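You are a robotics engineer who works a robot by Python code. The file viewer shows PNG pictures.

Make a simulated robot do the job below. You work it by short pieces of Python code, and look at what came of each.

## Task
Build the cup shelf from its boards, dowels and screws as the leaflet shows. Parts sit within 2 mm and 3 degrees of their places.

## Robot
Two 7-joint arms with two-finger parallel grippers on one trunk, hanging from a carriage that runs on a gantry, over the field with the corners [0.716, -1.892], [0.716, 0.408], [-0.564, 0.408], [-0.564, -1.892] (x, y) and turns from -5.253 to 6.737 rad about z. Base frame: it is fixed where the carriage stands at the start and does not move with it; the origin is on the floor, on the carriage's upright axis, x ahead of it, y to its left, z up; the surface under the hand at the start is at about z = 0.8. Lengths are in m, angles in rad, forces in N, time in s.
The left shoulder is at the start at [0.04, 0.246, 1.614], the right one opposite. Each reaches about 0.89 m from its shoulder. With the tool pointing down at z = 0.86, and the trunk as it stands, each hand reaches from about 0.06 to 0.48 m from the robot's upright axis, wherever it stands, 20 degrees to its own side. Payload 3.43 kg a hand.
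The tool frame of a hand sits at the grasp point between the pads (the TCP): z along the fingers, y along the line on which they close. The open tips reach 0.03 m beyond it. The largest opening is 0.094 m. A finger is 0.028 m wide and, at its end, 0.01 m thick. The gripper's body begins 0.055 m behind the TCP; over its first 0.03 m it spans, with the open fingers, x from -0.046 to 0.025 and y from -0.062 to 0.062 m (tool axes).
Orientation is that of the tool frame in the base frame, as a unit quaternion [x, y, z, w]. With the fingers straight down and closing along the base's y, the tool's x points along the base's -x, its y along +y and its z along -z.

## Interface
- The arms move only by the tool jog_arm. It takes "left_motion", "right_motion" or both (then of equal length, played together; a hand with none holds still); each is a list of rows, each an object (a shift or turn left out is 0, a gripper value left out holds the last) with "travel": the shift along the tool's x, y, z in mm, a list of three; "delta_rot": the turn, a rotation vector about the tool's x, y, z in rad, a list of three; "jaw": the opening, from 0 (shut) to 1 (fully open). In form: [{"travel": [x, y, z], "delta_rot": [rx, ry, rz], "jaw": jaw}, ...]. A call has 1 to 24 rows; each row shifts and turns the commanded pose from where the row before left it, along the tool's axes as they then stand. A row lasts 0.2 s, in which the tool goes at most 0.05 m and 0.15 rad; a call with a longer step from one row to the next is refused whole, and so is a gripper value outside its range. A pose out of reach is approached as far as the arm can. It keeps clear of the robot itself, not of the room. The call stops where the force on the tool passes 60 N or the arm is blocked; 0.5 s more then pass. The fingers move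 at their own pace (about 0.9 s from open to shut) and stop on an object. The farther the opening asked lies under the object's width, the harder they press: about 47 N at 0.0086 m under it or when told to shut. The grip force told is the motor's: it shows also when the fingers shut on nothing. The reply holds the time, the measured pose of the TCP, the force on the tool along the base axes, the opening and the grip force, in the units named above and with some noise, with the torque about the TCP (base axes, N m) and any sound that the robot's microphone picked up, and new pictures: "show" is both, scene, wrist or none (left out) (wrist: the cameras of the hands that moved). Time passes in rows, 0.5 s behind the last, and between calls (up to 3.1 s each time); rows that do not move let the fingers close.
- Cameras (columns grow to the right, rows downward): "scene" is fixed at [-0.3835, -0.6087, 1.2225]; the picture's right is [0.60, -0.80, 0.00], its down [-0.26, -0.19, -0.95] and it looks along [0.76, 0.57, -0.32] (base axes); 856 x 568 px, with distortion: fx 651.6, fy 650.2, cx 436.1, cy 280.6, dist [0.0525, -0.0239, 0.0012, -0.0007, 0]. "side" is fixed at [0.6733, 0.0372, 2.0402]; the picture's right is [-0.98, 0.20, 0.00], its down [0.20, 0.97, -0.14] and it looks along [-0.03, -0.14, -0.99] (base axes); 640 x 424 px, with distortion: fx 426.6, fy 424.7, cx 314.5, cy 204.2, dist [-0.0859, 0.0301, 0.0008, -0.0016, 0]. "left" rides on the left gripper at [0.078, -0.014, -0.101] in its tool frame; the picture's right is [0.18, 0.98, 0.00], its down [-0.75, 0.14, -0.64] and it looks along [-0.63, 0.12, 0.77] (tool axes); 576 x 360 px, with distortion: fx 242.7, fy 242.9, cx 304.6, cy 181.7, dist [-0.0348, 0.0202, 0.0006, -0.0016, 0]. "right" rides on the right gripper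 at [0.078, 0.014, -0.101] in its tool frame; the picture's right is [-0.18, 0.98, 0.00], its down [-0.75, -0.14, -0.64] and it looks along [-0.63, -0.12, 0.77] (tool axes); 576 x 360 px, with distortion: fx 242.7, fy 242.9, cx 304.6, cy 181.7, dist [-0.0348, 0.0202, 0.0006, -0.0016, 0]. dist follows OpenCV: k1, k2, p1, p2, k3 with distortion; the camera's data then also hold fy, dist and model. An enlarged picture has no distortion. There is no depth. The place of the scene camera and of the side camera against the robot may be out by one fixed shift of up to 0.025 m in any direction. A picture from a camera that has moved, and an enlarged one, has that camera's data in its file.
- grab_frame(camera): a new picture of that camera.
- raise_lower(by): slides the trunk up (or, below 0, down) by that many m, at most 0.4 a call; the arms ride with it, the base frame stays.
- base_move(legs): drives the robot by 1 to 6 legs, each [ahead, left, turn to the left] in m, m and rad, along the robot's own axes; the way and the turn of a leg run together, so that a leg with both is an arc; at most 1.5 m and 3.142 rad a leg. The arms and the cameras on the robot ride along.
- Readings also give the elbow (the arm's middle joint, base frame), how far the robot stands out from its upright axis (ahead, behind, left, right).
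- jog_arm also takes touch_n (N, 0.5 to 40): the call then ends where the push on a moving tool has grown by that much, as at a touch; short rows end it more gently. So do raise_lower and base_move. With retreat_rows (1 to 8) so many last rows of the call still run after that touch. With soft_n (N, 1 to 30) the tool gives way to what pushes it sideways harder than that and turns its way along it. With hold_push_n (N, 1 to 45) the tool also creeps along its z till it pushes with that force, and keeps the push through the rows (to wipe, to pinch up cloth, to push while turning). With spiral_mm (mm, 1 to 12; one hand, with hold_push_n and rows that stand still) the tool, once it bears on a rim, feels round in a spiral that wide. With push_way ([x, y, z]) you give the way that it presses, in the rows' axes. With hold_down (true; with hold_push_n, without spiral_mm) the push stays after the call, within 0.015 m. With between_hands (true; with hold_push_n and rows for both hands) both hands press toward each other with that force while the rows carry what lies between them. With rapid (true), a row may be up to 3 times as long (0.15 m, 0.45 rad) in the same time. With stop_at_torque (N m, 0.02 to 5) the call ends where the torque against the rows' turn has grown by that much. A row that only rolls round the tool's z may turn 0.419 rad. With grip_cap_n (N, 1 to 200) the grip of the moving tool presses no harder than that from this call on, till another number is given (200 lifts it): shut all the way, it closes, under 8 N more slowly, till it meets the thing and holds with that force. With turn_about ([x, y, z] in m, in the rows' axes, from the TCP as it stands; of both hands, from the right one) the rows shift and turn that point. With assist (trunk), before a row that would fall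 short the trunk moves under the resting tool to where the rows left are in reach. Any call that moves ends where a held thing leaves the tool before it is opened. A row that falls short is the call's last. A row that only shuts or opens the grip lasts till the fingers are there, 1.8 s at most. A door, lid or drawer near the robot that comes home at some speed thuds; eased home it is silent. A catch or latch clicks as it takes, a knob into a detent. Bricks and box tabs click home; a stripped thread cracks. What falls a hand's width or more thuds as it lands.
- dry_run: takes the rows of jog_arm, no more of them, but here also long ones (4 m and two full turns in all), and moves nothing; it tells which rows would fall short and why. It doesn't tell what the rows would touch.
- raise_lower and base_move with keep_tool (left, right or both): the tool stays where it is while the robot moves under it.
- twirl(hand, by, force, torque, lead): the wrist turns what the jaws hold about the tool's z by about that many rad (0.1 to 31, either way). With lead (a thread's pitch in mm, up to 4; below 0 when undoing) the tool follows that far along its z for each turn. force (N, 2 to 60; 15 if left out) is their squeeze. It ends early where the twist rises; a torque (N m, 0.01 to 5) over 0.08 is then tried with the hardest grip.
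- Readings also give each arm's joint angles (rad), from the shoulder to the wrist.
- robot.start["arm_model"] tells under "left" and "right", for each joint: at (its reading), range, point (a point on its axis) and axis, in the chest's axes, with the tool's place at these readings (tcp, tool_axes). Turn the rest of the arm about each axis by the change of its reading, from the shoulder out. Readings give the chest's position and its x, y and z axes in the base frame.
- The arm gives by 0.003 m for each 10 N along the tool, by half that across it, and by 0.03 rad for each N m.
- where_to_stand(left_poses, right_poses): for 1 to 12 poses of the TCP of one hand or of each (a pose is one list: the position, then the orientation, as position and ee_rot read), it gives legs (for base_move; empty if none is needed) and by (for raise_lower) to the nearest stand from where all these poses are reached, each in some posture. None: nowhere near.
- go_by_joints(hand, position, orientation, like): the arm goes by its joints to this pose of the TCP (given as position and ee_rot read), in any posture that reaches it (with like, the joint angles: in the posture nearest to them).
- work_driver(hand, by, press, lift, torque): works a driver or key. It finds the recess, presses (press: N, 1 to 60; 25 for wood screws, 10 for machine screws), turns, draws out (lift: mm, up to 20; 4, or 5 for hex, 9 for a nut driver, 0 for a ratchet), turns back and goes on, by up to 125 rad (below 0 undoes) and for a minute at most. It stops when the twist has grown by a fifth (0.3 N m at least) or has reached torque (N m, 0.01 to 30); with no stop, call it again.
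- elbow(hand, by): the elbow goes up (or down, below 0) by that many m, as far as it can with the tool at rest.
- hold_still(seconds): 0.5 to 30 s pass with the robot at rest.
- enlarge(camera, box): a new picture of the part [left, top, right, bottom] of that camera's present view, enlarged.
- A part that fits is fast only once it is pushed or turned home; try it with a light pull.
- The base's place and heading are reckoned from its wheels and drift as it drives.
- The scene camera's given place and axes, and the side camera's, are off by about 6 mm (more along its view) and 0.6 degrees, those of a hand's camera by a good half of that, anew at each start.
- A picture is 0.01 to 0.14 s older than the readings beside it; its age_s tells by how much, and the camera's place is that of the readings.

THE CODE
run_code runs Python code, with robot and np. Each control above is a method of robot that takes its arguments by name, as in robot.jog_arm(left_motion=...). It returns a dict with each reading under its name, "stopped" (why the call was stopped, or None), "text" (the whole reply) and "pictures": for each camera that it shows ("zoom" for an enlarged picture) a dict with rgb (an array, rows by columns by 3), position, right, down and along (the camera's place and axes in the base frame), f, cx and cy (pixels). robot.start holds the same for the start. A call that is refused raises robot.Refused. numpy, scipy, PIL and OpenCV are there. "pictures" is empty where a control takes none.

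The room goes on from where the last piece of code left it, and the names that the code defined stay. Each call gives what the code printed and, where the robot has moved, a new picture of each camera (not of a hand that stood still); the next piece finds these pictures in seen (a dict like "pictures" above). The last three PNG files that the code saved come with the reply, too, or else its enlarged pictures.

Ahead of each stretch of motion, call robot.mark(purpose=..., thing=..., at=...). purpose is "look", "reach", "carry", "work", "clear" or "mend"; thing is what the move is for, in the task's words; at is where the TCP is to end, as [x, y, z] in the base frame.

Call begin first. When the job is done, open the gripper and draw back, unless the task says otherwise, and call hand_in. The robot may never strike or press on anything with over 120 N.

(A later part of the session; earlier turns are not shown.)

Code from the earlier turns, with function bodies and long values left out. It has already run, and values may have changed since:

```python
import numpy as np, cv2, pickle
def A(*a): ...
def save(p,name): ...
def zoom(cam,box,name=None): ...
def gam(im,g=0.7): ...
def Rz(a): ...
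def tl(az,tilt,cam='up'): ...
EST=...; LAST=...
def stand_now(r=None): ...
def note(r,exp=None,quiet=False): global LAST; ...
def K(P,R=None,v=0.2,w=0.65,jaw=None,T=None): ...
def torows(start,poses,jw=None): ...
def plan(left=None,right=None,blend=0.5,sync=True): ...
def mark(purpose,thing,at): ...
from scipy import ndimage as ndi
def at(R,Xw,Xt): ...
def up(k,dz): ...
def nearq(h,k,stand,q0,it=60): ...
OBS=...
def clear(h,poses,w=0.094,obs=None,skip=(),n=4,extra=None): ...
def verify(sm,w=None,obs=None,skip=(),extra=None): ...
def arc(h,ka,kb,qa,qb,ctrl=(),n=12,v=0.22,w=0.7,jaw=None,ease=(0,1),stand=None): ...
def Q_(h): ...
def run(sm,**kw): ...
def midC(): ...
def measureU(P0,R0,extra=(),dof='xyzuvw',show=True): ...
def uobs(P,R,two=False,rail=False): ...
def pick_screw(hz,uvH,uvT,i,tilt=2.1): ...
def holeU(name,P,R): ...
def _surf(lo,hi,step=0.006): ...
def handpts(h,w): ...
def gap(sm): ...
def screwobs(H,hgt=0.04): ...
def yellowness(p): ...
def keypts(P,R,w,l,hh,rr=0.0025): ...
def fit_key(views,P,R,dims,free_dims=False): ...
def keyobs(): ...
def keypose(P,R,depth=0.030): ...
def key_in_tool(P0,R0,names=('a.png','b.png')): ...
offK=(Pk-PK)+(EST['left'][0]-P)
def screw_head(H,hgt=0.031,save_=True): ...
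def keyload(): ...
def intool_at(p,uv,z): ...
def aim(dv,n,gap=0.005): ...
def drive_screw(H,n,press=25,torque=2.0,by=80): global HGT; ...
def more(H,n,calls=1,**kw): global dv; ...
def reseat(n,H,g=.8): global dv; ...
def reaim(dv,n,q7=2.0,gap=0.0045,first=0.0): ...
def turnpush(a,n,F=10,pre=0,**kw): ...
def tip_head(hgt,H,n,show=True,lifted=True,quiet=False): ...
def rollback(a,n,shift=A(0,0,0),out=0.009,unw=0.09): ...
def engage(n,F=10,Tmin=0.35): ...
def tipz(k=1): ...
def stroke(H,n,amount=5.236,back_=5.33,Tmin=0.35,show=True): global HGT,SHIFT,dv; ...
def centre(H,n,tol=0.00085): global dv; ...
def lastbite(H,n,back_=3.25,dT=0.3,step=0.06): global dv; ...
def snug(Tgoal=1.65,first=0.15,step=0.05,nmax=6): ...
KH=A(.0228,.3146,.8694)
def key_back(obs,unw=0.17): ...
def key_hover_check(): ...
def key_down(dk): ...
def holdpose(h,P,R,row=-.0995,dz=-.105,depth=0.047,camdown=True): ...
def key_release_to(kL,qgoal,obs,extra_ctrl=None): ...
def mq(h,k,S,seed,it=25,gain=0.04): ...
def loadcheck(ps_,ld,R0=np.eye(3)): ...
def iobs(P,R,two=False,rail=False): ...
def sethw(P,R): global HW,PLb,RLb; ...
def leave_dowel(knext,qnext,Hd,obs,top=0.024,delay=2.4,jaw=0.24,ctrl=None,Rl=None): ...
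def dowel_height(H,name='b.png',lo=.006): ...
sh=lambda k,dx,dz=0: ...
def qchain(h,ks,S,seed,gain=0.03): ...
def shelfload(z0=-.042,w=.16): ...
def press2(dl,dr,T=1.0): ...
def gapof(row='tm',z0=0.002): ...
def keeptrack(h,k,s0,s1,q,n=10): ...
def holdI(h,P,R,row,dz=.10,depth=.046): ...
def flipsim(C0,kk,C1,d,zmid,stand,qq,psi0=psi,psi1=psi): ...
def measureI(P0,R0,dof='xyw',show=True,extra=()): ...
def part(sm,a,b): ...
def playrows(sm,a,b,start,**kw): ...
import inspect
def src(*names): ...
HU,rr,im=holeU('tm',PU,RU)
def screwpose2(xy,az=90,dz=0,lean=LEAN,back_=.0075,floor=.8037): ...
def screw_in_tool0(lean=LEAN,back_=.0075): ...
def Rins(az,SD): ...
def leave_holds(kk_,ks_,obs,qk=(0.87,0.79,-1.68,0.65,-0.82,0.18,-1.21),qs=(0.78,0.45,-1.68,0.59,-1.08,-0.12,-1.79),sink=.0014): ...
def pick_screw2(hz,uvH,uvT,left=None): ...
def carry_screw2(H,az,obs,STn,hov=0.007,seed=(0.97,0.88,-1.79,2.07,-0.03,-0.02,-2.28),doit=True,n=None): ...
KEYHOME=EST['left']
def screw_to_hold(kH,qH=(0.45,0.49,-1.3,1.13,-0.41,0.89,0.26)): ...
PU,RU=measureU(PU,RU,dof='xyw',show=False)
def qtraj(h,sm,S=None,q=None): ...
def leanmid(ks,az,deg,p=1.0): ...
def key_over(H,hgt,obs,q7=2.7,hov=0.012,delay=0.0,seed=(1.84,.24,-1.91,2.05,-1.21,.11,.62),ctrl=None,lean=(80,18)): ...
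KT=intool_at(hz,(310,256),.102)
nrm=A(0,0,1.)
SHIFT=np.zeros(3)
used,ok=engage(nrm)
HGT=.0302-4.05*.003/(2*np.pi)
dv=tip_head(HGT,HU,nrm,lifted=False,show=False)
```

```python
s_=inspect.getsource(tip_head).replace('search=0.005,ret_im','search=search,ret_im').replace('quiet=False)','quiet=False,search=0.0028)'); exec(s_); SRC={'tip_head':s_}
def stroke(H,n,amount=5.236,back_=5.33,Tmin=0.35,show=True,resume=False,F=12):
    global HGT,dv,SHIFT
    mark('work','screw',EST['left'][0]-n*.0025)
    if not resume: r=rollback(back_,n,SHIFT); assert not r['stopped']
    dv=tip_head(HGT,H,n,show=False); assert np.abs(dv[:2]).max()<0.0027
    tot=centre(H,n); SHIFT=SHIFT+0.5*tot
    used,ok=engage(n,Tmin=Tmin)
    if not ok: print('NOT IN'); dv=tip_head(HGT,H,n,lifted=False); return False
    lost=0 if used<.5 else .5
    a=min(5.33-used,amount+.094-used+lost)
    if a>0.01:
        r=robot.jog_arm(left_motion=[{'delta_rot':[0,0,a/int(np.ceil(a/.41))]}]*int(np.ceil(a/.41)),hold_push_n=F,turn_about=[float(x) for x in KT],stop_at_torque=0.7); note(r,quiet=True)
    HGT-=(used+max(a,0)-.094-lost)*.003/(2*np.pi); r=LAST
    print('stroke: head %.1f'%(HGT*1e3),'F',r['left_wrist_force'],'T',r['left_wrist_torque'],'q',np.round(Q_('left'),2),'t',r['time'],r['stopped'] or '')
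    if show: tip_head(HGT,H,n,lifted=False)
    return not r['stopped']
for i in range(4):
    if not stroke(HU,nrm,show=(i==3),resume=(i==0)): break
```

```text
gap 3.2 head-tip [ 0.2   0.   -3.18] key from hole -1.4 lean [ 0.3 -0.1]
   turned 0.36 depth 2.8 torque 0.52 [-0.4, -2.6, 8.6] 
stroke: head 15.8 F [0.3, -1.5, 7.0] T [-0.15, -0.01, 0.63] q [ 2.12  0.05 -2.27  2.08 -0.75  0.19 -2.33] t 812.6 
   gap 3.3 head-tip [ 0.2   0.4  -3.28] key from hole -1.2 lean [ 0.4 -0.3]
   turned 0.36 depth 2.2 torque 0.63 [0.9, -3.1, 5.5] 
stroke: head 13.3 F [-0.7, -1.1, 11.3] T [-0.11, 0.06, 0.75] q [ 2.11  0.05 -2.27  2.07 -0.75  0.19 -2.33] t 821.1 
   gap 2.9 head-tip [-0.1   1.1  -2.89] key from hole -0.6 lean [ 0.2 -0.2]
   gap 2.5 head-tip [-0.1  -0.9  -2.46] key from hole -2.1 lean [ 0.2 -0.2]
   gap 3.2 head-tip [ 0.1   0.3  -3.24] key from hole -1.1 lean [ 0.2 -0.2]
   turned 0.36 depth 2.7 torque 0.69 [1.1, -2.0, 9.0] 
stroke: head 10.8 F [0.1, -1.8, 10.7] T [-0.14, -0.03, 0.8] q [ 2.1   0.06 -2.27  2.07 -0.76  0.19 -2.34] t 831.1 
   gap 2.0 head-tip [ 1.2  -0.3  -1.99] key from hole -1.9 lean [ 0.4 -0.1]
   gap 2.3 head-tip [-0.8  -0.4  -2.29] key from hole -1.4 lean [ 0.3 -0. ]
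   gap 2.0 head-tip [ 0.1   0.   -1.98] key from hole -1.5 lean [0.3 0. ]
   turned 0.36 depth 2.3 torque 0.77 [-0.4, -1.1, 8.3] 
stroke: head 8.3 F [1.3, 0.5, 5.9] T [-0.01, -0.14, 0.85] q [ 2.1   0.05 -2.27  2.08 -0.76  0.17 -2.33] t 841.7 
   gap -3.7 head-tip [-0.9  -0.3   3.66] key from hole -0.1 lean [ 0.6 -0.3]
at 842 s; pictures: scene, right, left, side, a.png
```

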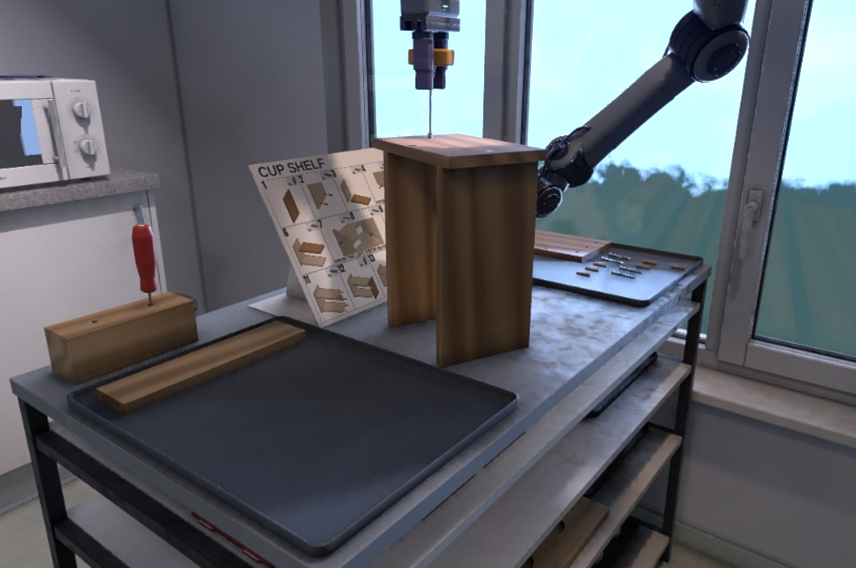

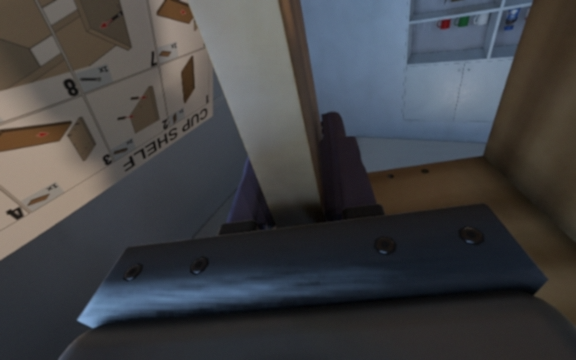

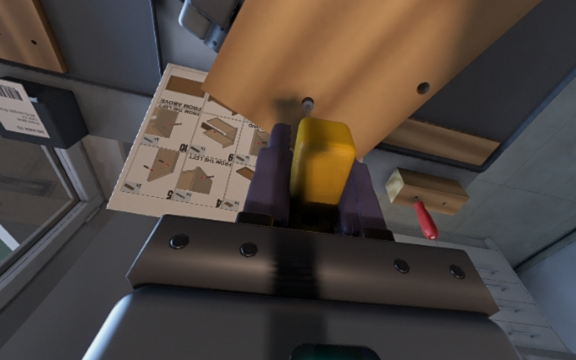

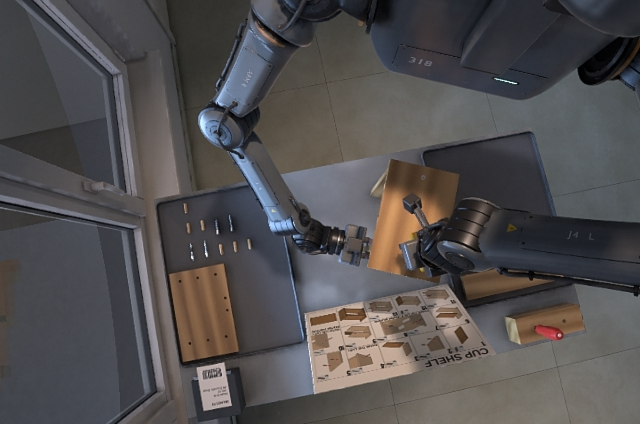

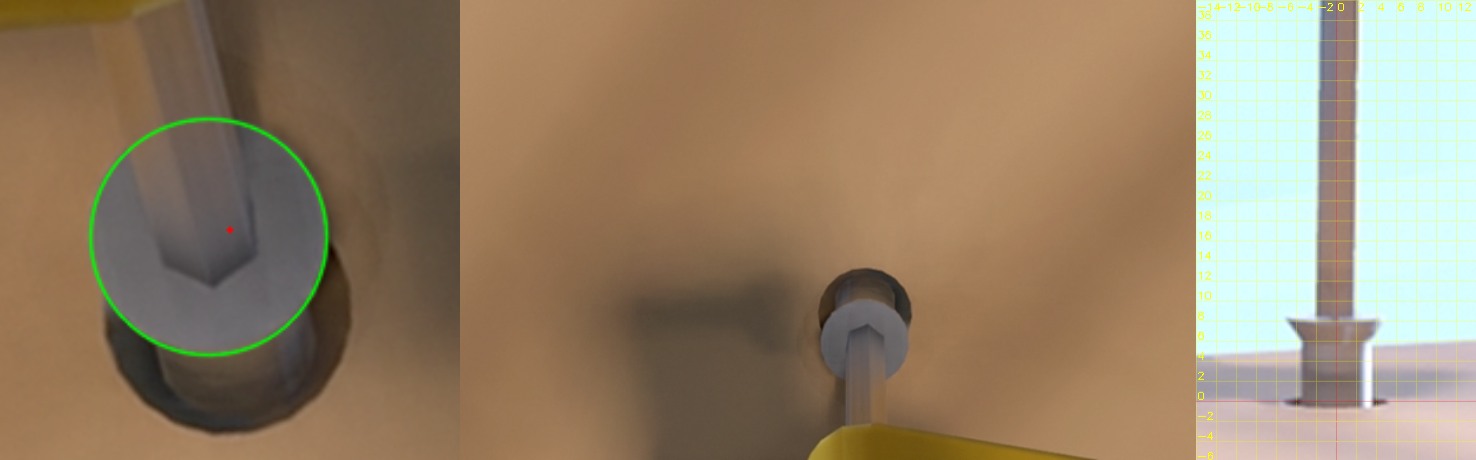

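```python
HGT=.0082
for i in range(3):
    if not stroke(HU,nrm,show=(i==2)): break
```

```text
gap 2.5 head-tip [ 0.7   0.8  -2.48] key from hole -0.8 lean [0.  0.1]
   gap 3.5 head-tip [-0.6   0.4  -3.52] key from hole -0.8 lean [-0.   0.2]
   turned 0.36 depth 1.3 torque 0.86 [-1.3, -2.6, 9.9] 
stroke: head 5.7 F [1.4, -1.0, 9.4] T [-0.06, -0.05, 0.94] q [ 2.09  0.04 -2.29  2.07 -0.74  0.17 -2.32] t 851.1 
   gap 2.4 head-tip [-0.5   0.1  -2.38] key from hole -1.2 lean [-0.2  0.3]
   turned 0.36 depth 3.5 torque 0.94 [-0.9, -3.3, 9.4] 
stroke: head 3.2 F [-2.0, -1.3, 12.0] T [-0.18, 0.18, 1.03] q [ 2.09  0.03 -2.3   2.05 -0.73  0.19 -2.32] t 859.7 
   gap 2.5 head-tip [-0.5  -0.5  -2.46] key from hole -1.4 lean [0.1 0. ]
   turned 0.36 depth -1.1 torque 0.01 [-0.5, -0.7, 5.3] 
   turned 1.16 depth -0.7 torque 0.02 [-1.2, -0.7, 8.7] 
NOT IN
   gap -1.9 head-tip [-0.7  -0.5   1.85] key from hole -1.2 lean [ 0.1 -0. ]
at 867 s; pictures: scene, right, left, side, a.png
```

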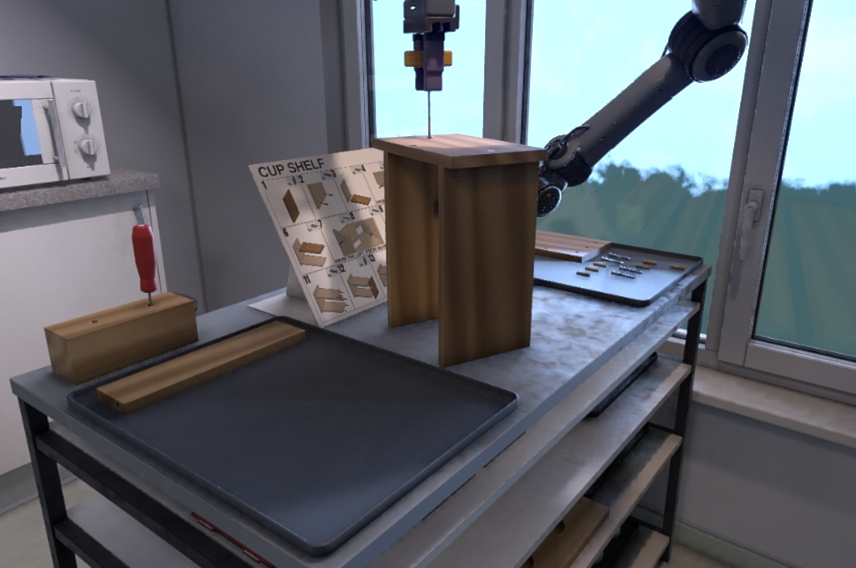

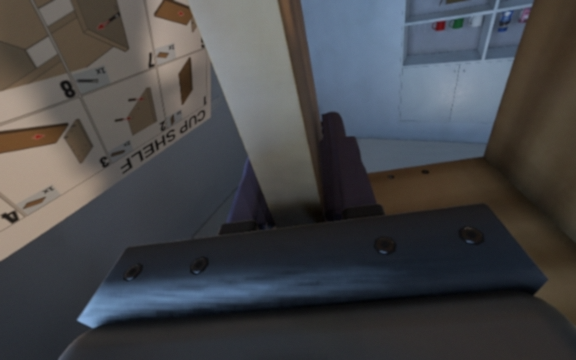

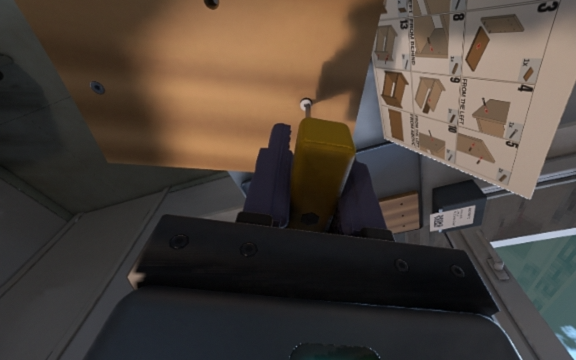

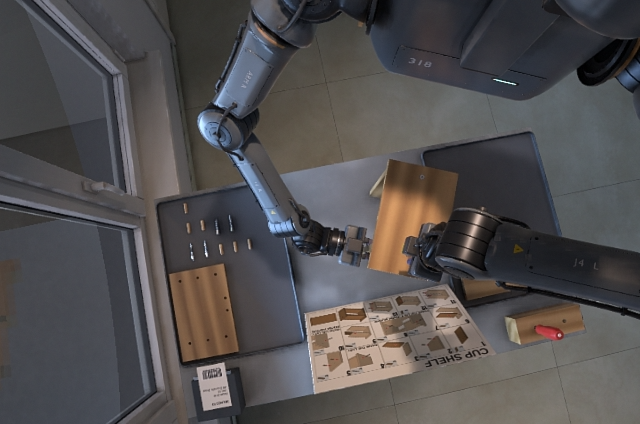

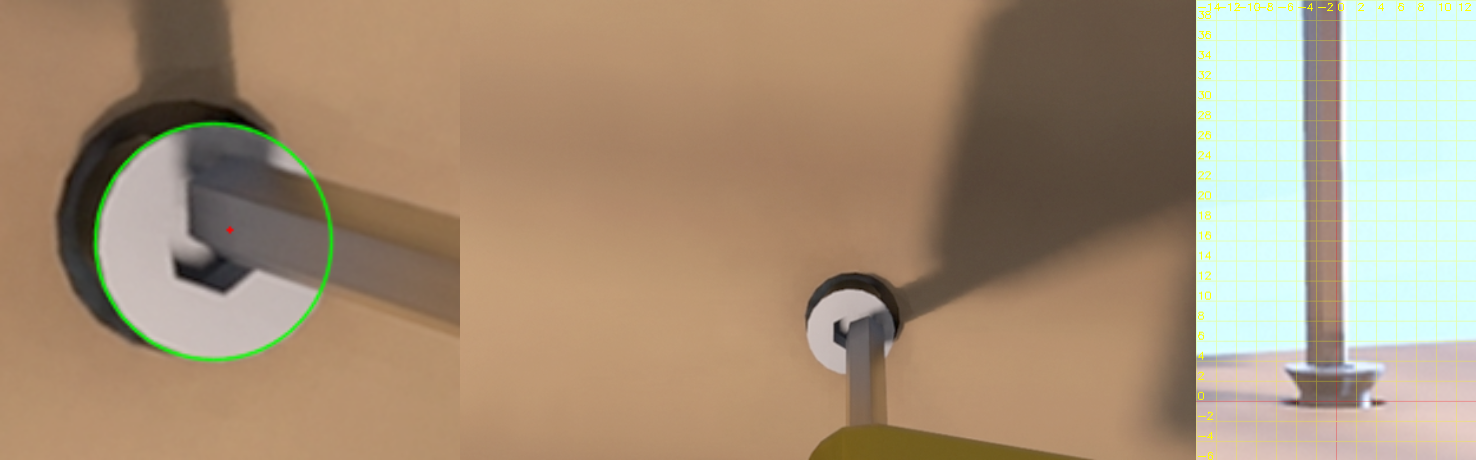

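```python
def key_col(hz,rows=(296,322)):
    im=np.log(hz['rgb'][rows[0]:rows[1]].astype(float)+10).mean(0); G=np.linalg.norm(ndi.gaussian_filter1d(im,1,axis=0,order=1),axis=1); best=(0,)
    for w in range(28,35):
        for j in range(280,315):
            sc=np.sqrt(G[j]*G[j+w])
            if sc>best[0]: best=(sc,j+w/2,w)
    return best
hz=zoom('left',[255,62,351,122]); print(key_col(hz)); save(gam(hz['rgb']),'b.png')
KT=intool_at(hz,(316.5,256),.102); print(KT)
mark('mend','screw',EST['left'][0])
P,R=EST['left']; r=note(robot.jog_arm(left_motion=[{'travel':[0,0,-5.5]},{'travel':[float(x) for x in R.T@A(-.8,-1.3,0)],'delta_rot':[0,0,-0.11]}]),quiet=True)
dv=tip_head(HGT,HU,nrm)
```

```text
(np.float64(0.17806540807929314), 318.5, 29)
[-0.0014  0.0002  0.102 ]
   gap 2.5 head-tip [ 0.4  -0.6  -2.51] key from hole -0.6 lean [ 0.2 -0. ]
at 868 s; pictures: scene, left, side, b.png, a.png
```

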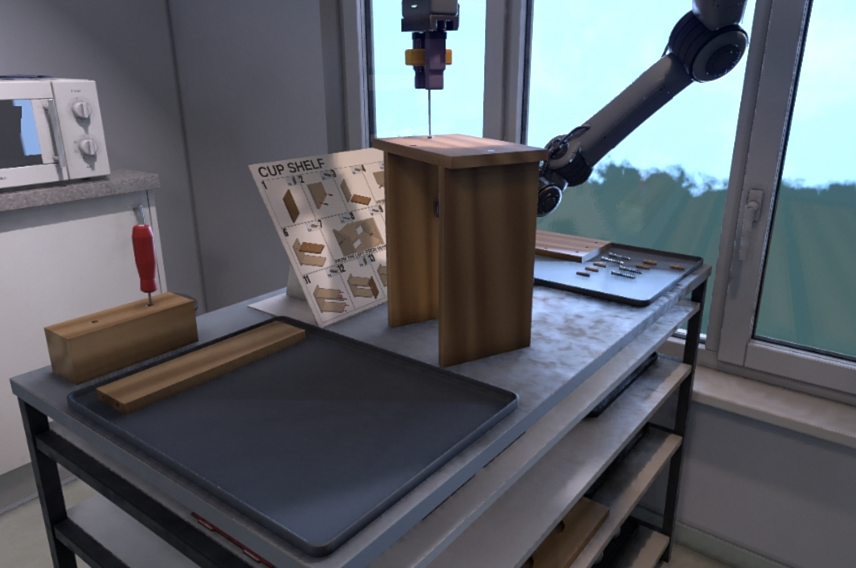

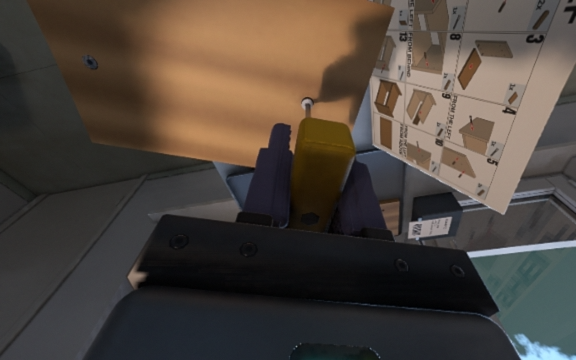

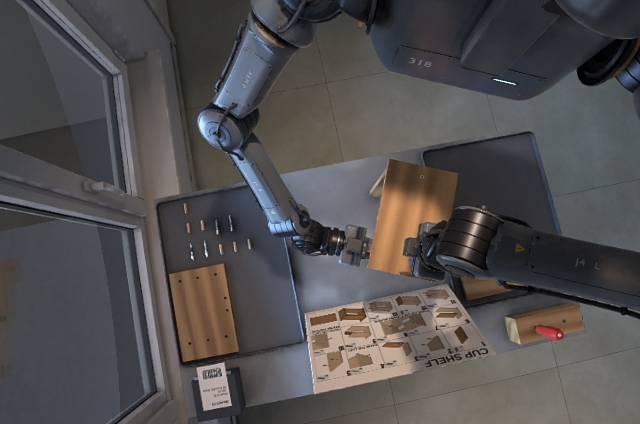

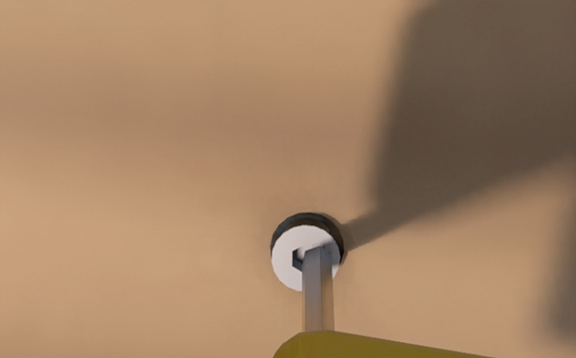

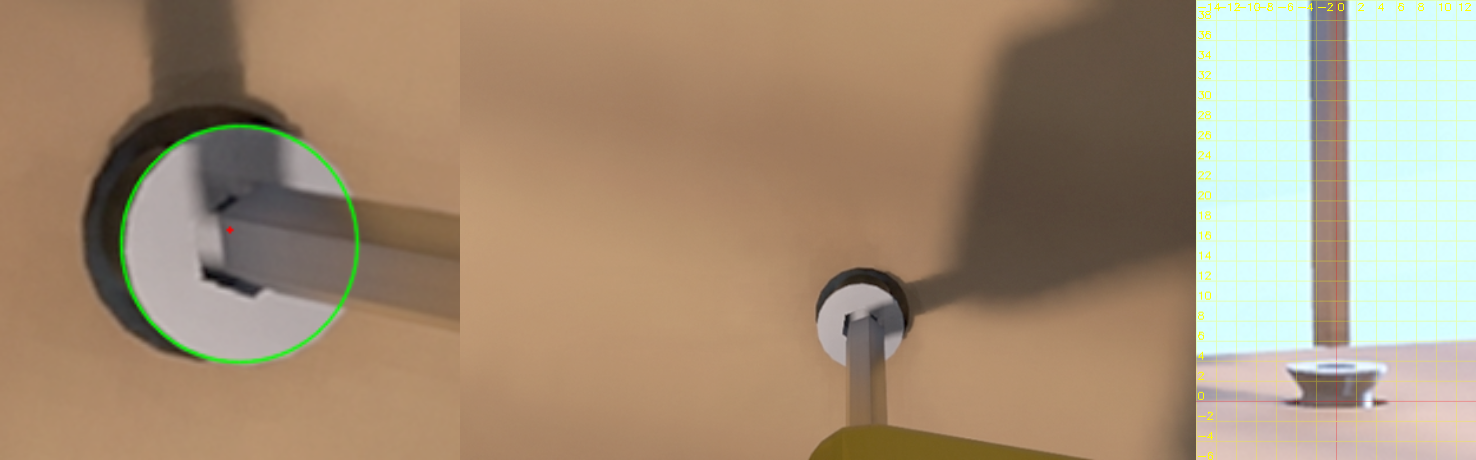

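```python
mark('work','screw',EST['left'][0]-nrm*.005)
used,ok=engage(nrm); print(used,ok,Q_('left')[6])
if ok:
    a=Q_('left')[6]+2.45; r=turnpush(a,int(np.ceil(a/.41)),F=12,stop_at_torque=0.5); HGT=.0032-(a+used-.1)*.003/(2*np.pi); print(HGT)
dv=tip_head(HGT,HU,nrm,lifted=False)
```

```text
turned 0.36 depth 3.1 torque 0.96 [0.6, -1.4, 9.0] 
0.36 True 1.471
L [0.468  0.0394 1.2123] F [-0.5, -1.2, 8.9] T [-0.06, 0.07, 1.06] w 0.0254 47.1 q [ 2.1   0.03 -2.3   2.06 -0.73  0.19 -2.32] 
R [0.4978 0.0248 0.9999] F [-1.9, -1.8, 1.6] T [-0.34, -0.69, -0.97] w 0.0204 46.9 q [ 0.47  0.52 -1.39  1.18 -0.25  0.88  0.37] 
t 872.2 stand [ 0.348 -0.3    1.154  1.527] stopped: None ["left joints allow a turn about the tool's z of: [0.698, -5.411]", 'stops so far: 2']
0.0012037195487983564
   gap -3.6 head-tip [0.   0.   3.61] key from hole -0.4 lean [-0.2  0.3]
at 872 s; pictures: scene, right, left, side, a.png
```

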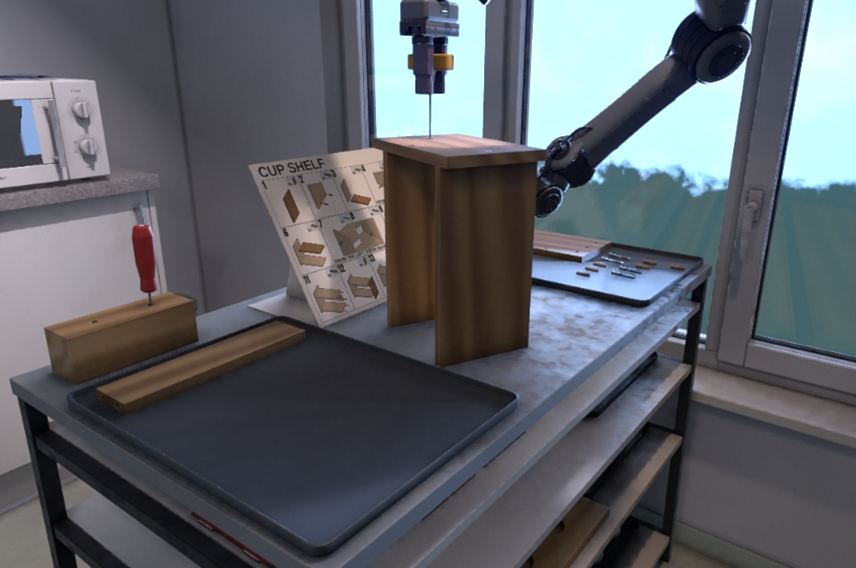

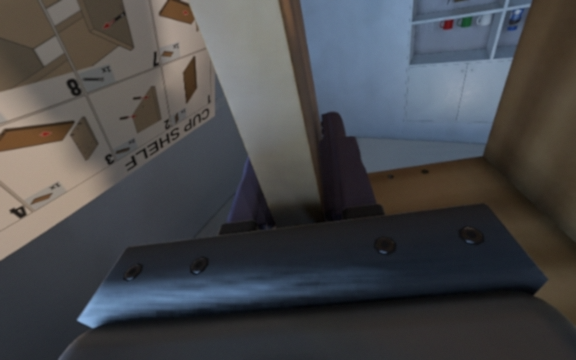

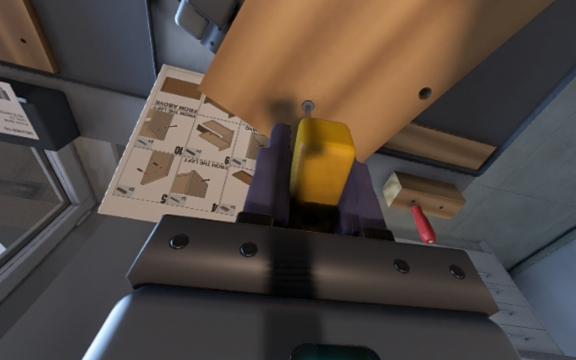

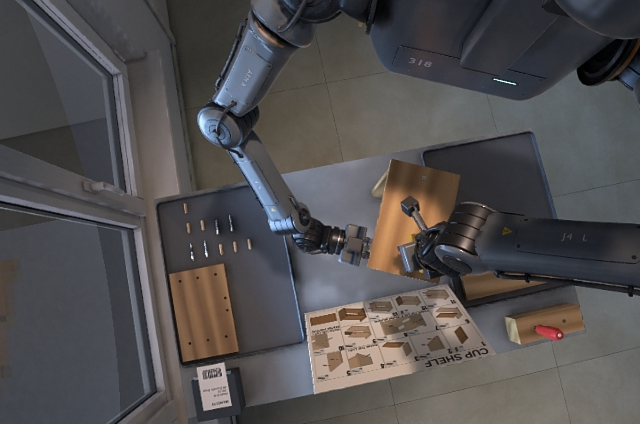

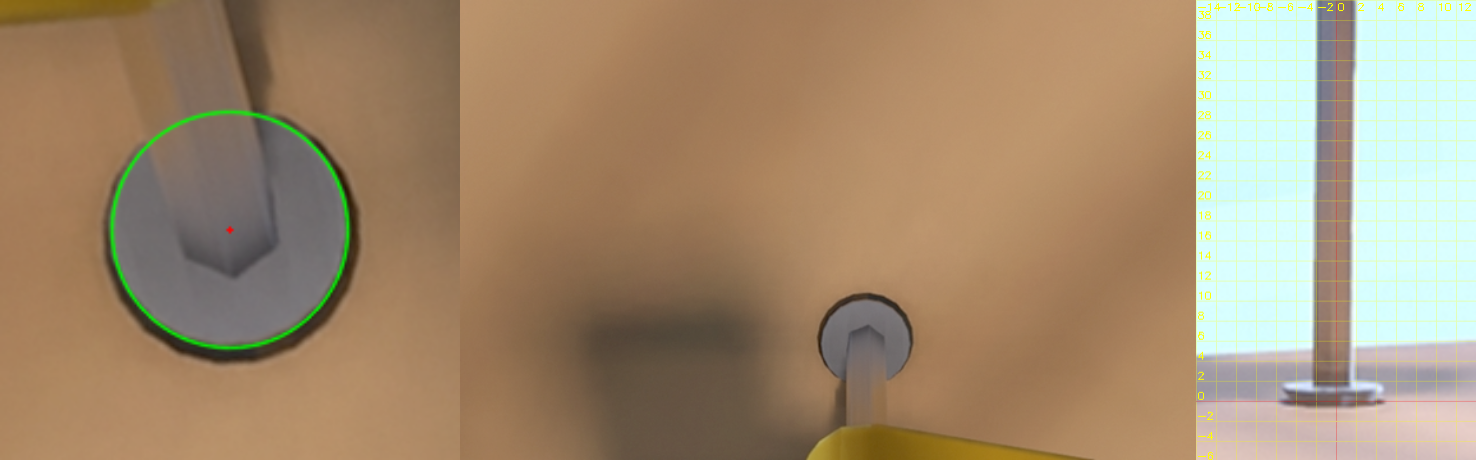

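```python
def laststroke(H,n,dT=0.45):
    global dv
    need=HGT/.003*2*np.pi; k=int(np.ceil((need+0.9)/1.0472)); back_=k*1.0472+.094
    mark('work','screw',EST['left'][0]-n*HGT)
    r=rollback(back_,n,SHIFT*back_/5.33); dv=tip_head(HGT,H,n,show=False); assert np.abs(dv[:2]).max()<0.0027
    centre(H,n); used,ok=engage(n)
    if not ok: print('NOT IN'); return None
    fast=max(0,need-used+.1-0.7); m=int(np.ceil(fast/.3))
    rows=[{'delta_rot':[0,0,fast/m]}]*m if m else []
    rows+=[{'delta_rot':[0,0,min(.07,(back_-used-fast)/(24-m))]}]*(24-m)
    return note(robot.jog_arm(left_motion=rows,hold_push_n=12,turn_about=[float(x) for x in KT],stop_at_torque=dT))
HGT=.00135
r=laststroke(HU,nrm); dv=tip_head(0,HU,nrm,lifted=False)
```

```text
gap 2.9 head-tip [ 0.3  -1.3  -2.94] key from hole -1.2 lean [ 0.3 -0.3]
   gap 2.7 head-tip [-0.2  -0.2  -2.72] key from hole -0.0 lean [ 0.3 -0.2]
   turned 0.36 depth 0.3 torque 1.09 [-0.7, -0.7, 10.0] 
L [0.4656 0.0402 1.2106] F [-2.4, -1.1, 10.9] T [-0.04, 0.15, 1.15] w 0.0255 47.1 q [ 1.96  0.13 -2.15  2.05 -0.94  0.12 -1.52] 
R [0.4992 0.0261 0.9972] F [1.1, -1.9, 0.4] T [0.28, 0.52, -0.78] w 0.0204 46.7 q [ 0.47  0.52 -1.39  1.18 -0.25  0.88  0.37] 
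t 883.0 stand [ 0.346 -0.3    1.154  1.526] stopped: None ["left joints allow a turn about the tool's z of: [1.571, -4.712]", 'stops so far: 2']
   gap -4.3 head-tip [ 0.1  -0.2   4.34] key from hole -0.3 lean [ 0.2 -0.2]
at 883 s; pictures: scene, left, side, a.png
```

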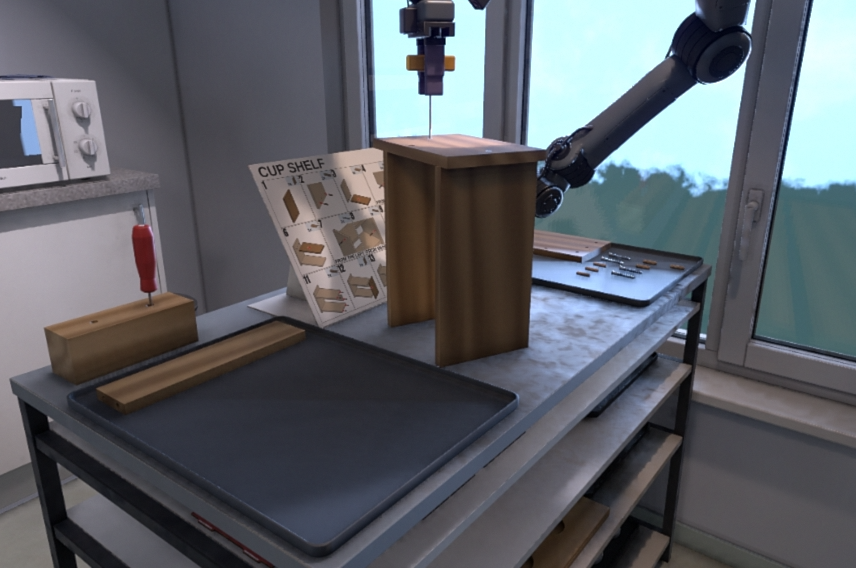

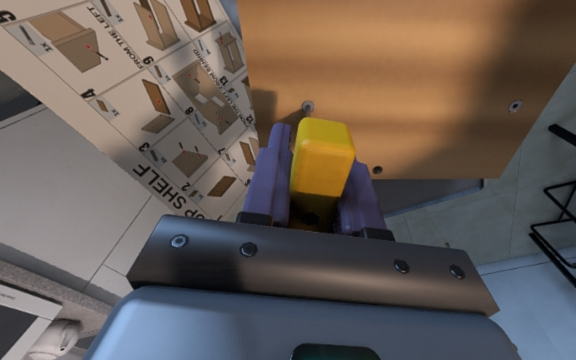

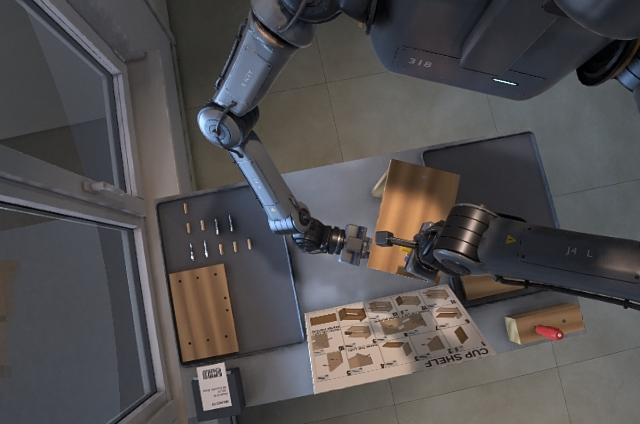

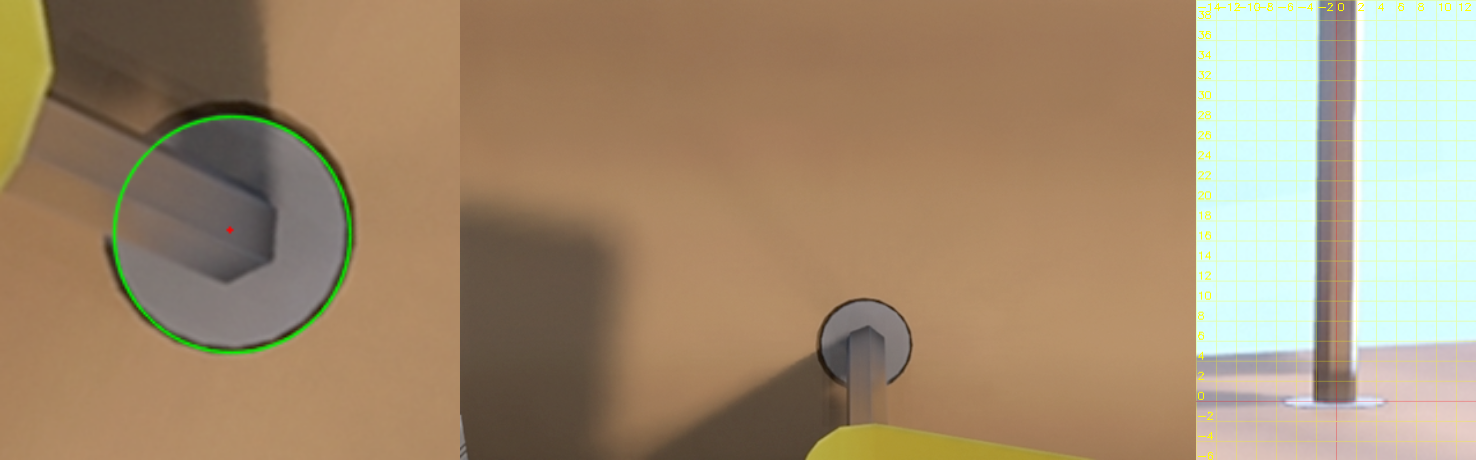

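```python
r=turnpush(0.85,17,F=12,stop_at_torque=0.45); dv=tip_head(0,HU,nrm,lifted=False)
```

```text
L [0.4661 0.0397 1.2103] F [1.0, -0.3, -2.9] T [-0.04, -0.21, 0.13] w 0.0255 46.8 q [ 2.    0.1  -2.19  2.05 -0.89  0.14 -2.02] 
R [0.4991 0.0261 0.9972] F [-0.8, 0.5, 0.1] T [0.2, 0.12, -0.15] w 0.0204 47.4 q [ 0.46  0.53 -1.38  1.19 -0.24  0.87  0.37] 
t 886.8 stand [ 0.346 -0.3    1.154  1.525] stopped: stopped in row 12 (left hand): the torque grew by the amount asked; the commanded pose is now the measured one ["left joints allow a turn about the tool's z of: [1.047, -5.061]", 'stops so far: 2', 'stopped in row 12 (left hand): the torque grew by the amount asked; the commanded pose is now the measured one']
   gap -4.2 head-tip [-0.1  -0.3   4.23] key from hole -0.1 lean [0.3 0.3]
at 887 s; pictures: scene, right, left, side, a.png
```

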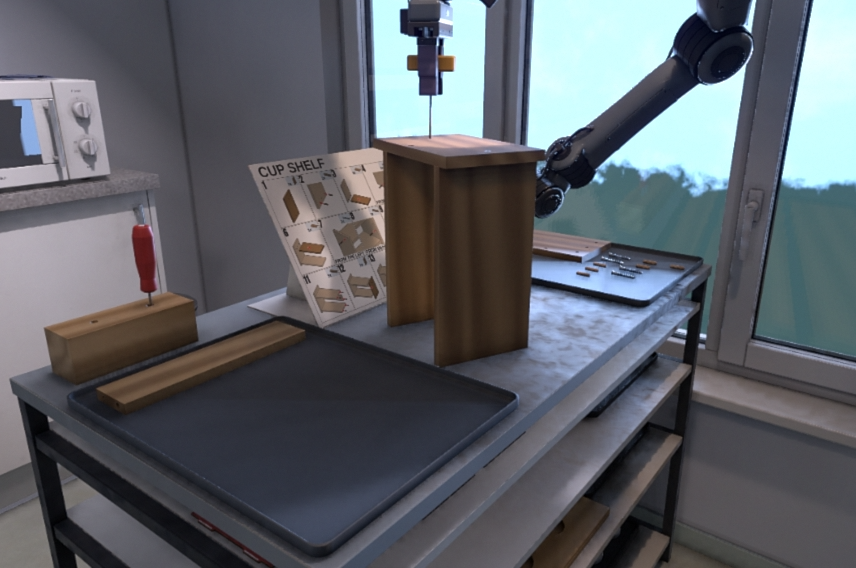

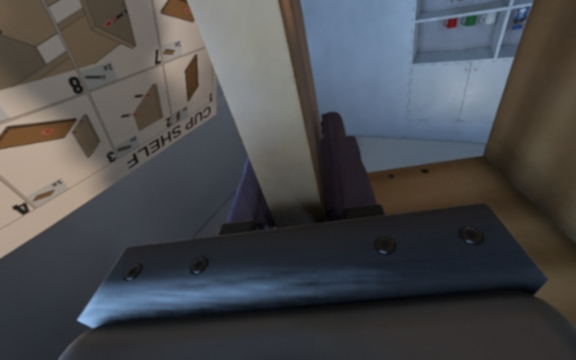

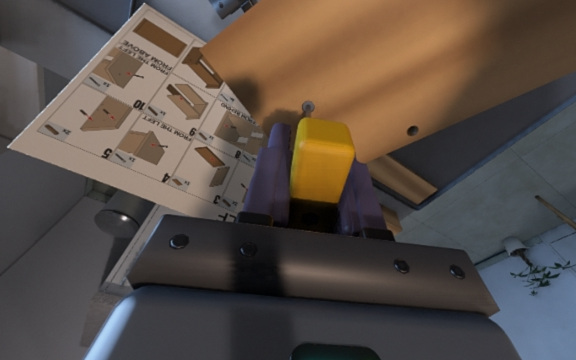

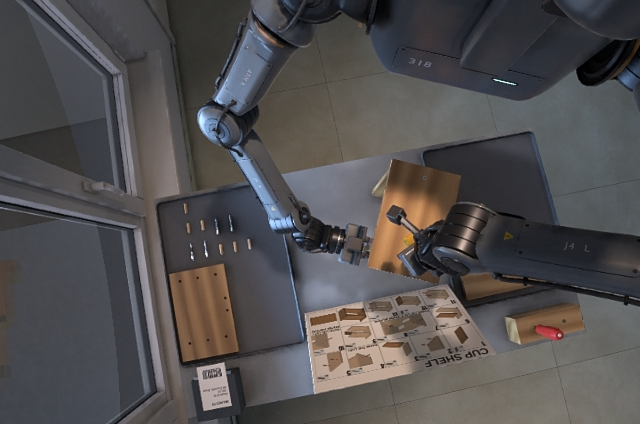

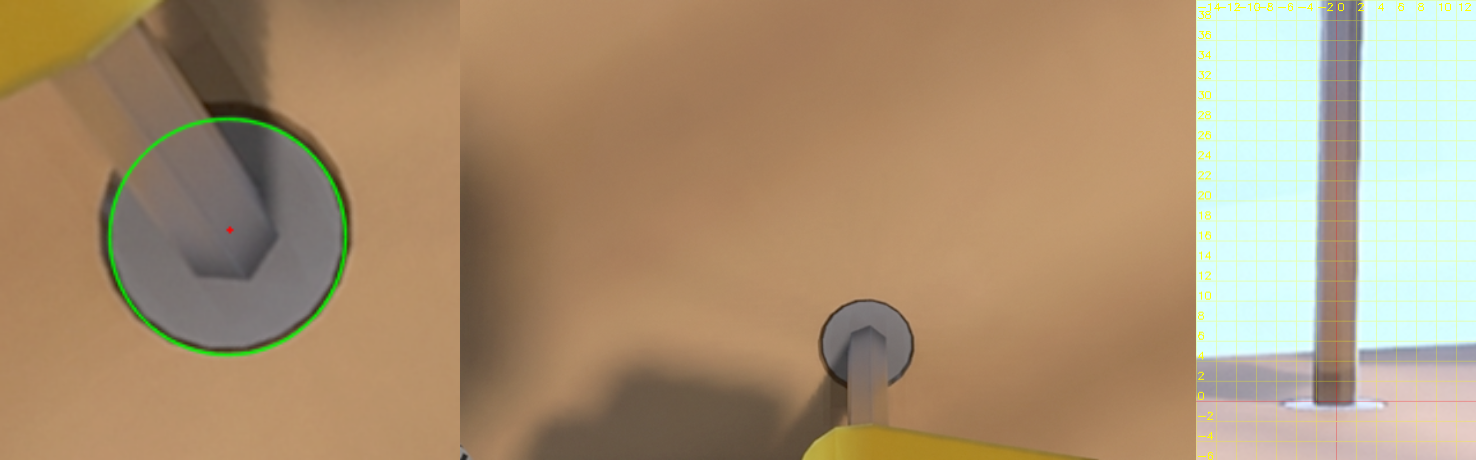

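```python
PU,RU=measureU(PU,RU,dof='xyw',show=True); obs={**OBS,**uobs(PU,RU,two=True)}
def key_back2(obs,unw=0.02,doit=True,ctrl=None,lean=(-35,12)):
    P,R=EST['left']; n=-R[:,2]
    Rb=tl(90,0,'up'); kh=at(Rb,KH+offK+A(0,0,.012),KT)
    k1=at(R@Rz(-unw),P+R@KT+n*.008,KT); k2=up(k1,.03)
    qi,e,m=nearq('left',kh,stand_now(),[1.11,1.03,-1.85,1.07,-0.87,0.12,-1.05])
    ks=[K(k1,T=0.4),K(k2,v=0.08)]+leanmid(arc('left',k2,up(kh,.02),Q_('left'),qi,ctrl=ctrl or [k2[0]+A(-.07,.04,.03),A(.20,.19,1.30),kh[0]+A(0,-.03,.19)],w=0.7,n=16),*lean)+[K(kh,v=0.06)]
    sm=plan(left=ks,blend=0.3); verify(sm,obs=obs,extra={'left':keyload()})
    c=clear('left',sm['left'][0][4:-3],.026,obs,extra=keyload()); print(c); assert c[0][0]>0.012
    if not doit: return sm
    mark('carry','hex key',KEYHOME[0]); r=run(sm); return key_hover_check()
sm=key_back2(obs,doit=False)
rows=torows(EST['left'],sm['left'][0]); print(len(rows),robot.dry_run(left_motion=rows[:24])['text'][:300])
```

```text
fit [ 0.4353 -0.0323  1.1141] rpy [ -0.07   0.04 -23.74] n 268 inl 0.59 med px 0.82
foot [ 0.3949 -0.1237  0.7997]
left 29 rows; margin 0.21 at 13 q end [ 1.36  0.99 -2.3   1.18 -0.67  0.19 -0.83] elbow z min 1.46
     [(-0.0028, 'load', 'sideU', 0), (0.0129, 'load', 'shelfV', 0), (0.0131, 'load', 'block', 28), (0.027, 'load', 'red', 22)]
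[(0.027, 'load', 'red', 18), (0.034, 'load', 'sideU', 0), (0.0423, 'tips', 'red', 20), (0.0456, 'fingers', 'red', 21)]
29 every row is in reach
at 887 s; pictures: scene, side, b.png
```

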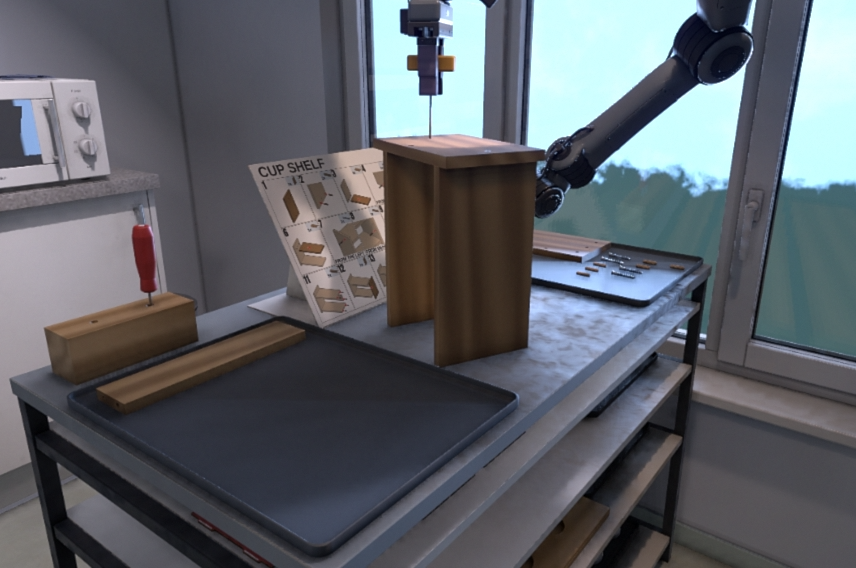

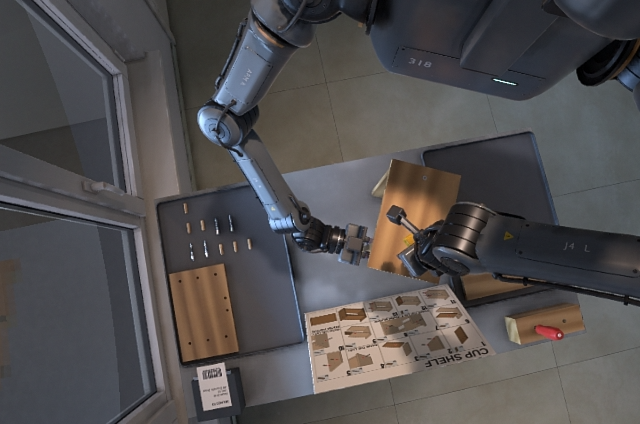

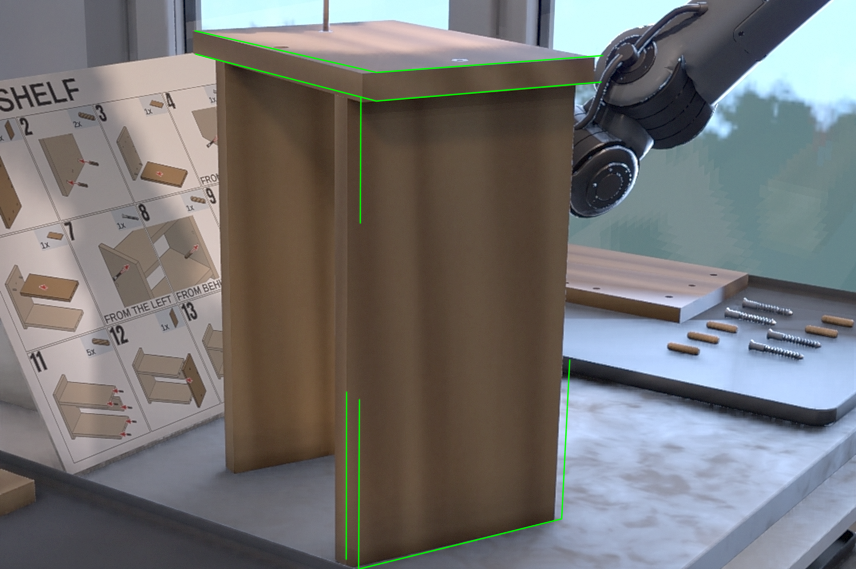

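```python
mark('carry','hex key',KEYHOME[0]); r=run(sm); dk=key_hover_check()
Rg=Rz(np.radians(-26.2)); PU,RU=measureU(HU-Rg[:,1]*.0785,Rg,dof='xyw'); obs={**OBS,**uobs(PU,RU,two=True)}
```

```text
L [0.0242 0.3139 0.984 ] F [0.0, 0.1, -0.7] T [0.01, 0.0, 0.02] w 0.0255 46.7 q [ 1.27  1.01 -2.16  1.15 -0.72  0.16 -0.89]  off [ 1.5 -0.9  0.8] mm [ 3. -3. -1.] mrad
R [0.4997 0.0263 0.9975] F [1.2, 2.0, 0.3] T [0.37, 0.57, 0.15] w 0.0204 46.9 q [ 0.46  0.51 -1.39  1.15 -0.24  0.91  0.36]  off [ 0.  -0.2  0. ] mm [ 2.  4. -2.] mrad
t 893.6 stand [ 0.348 -0.3    1.154  1.532] stopped: None ["left joints allow a turn about the tool's z of: [2.269, -4.363]", 'stops so far: 2']
hole - tip [ -1.7      0.5    -12.0906] 0.0049
fit [ 0.4345 -0.0302  1.114 ] rpy [  0.     0.   -25.42] n 377 inl 0.76 med px 0.56
foot [ 0.3918 -0.12    0.7995]
at 894 s; pictures: scene, left, side, a.png, b.png
```

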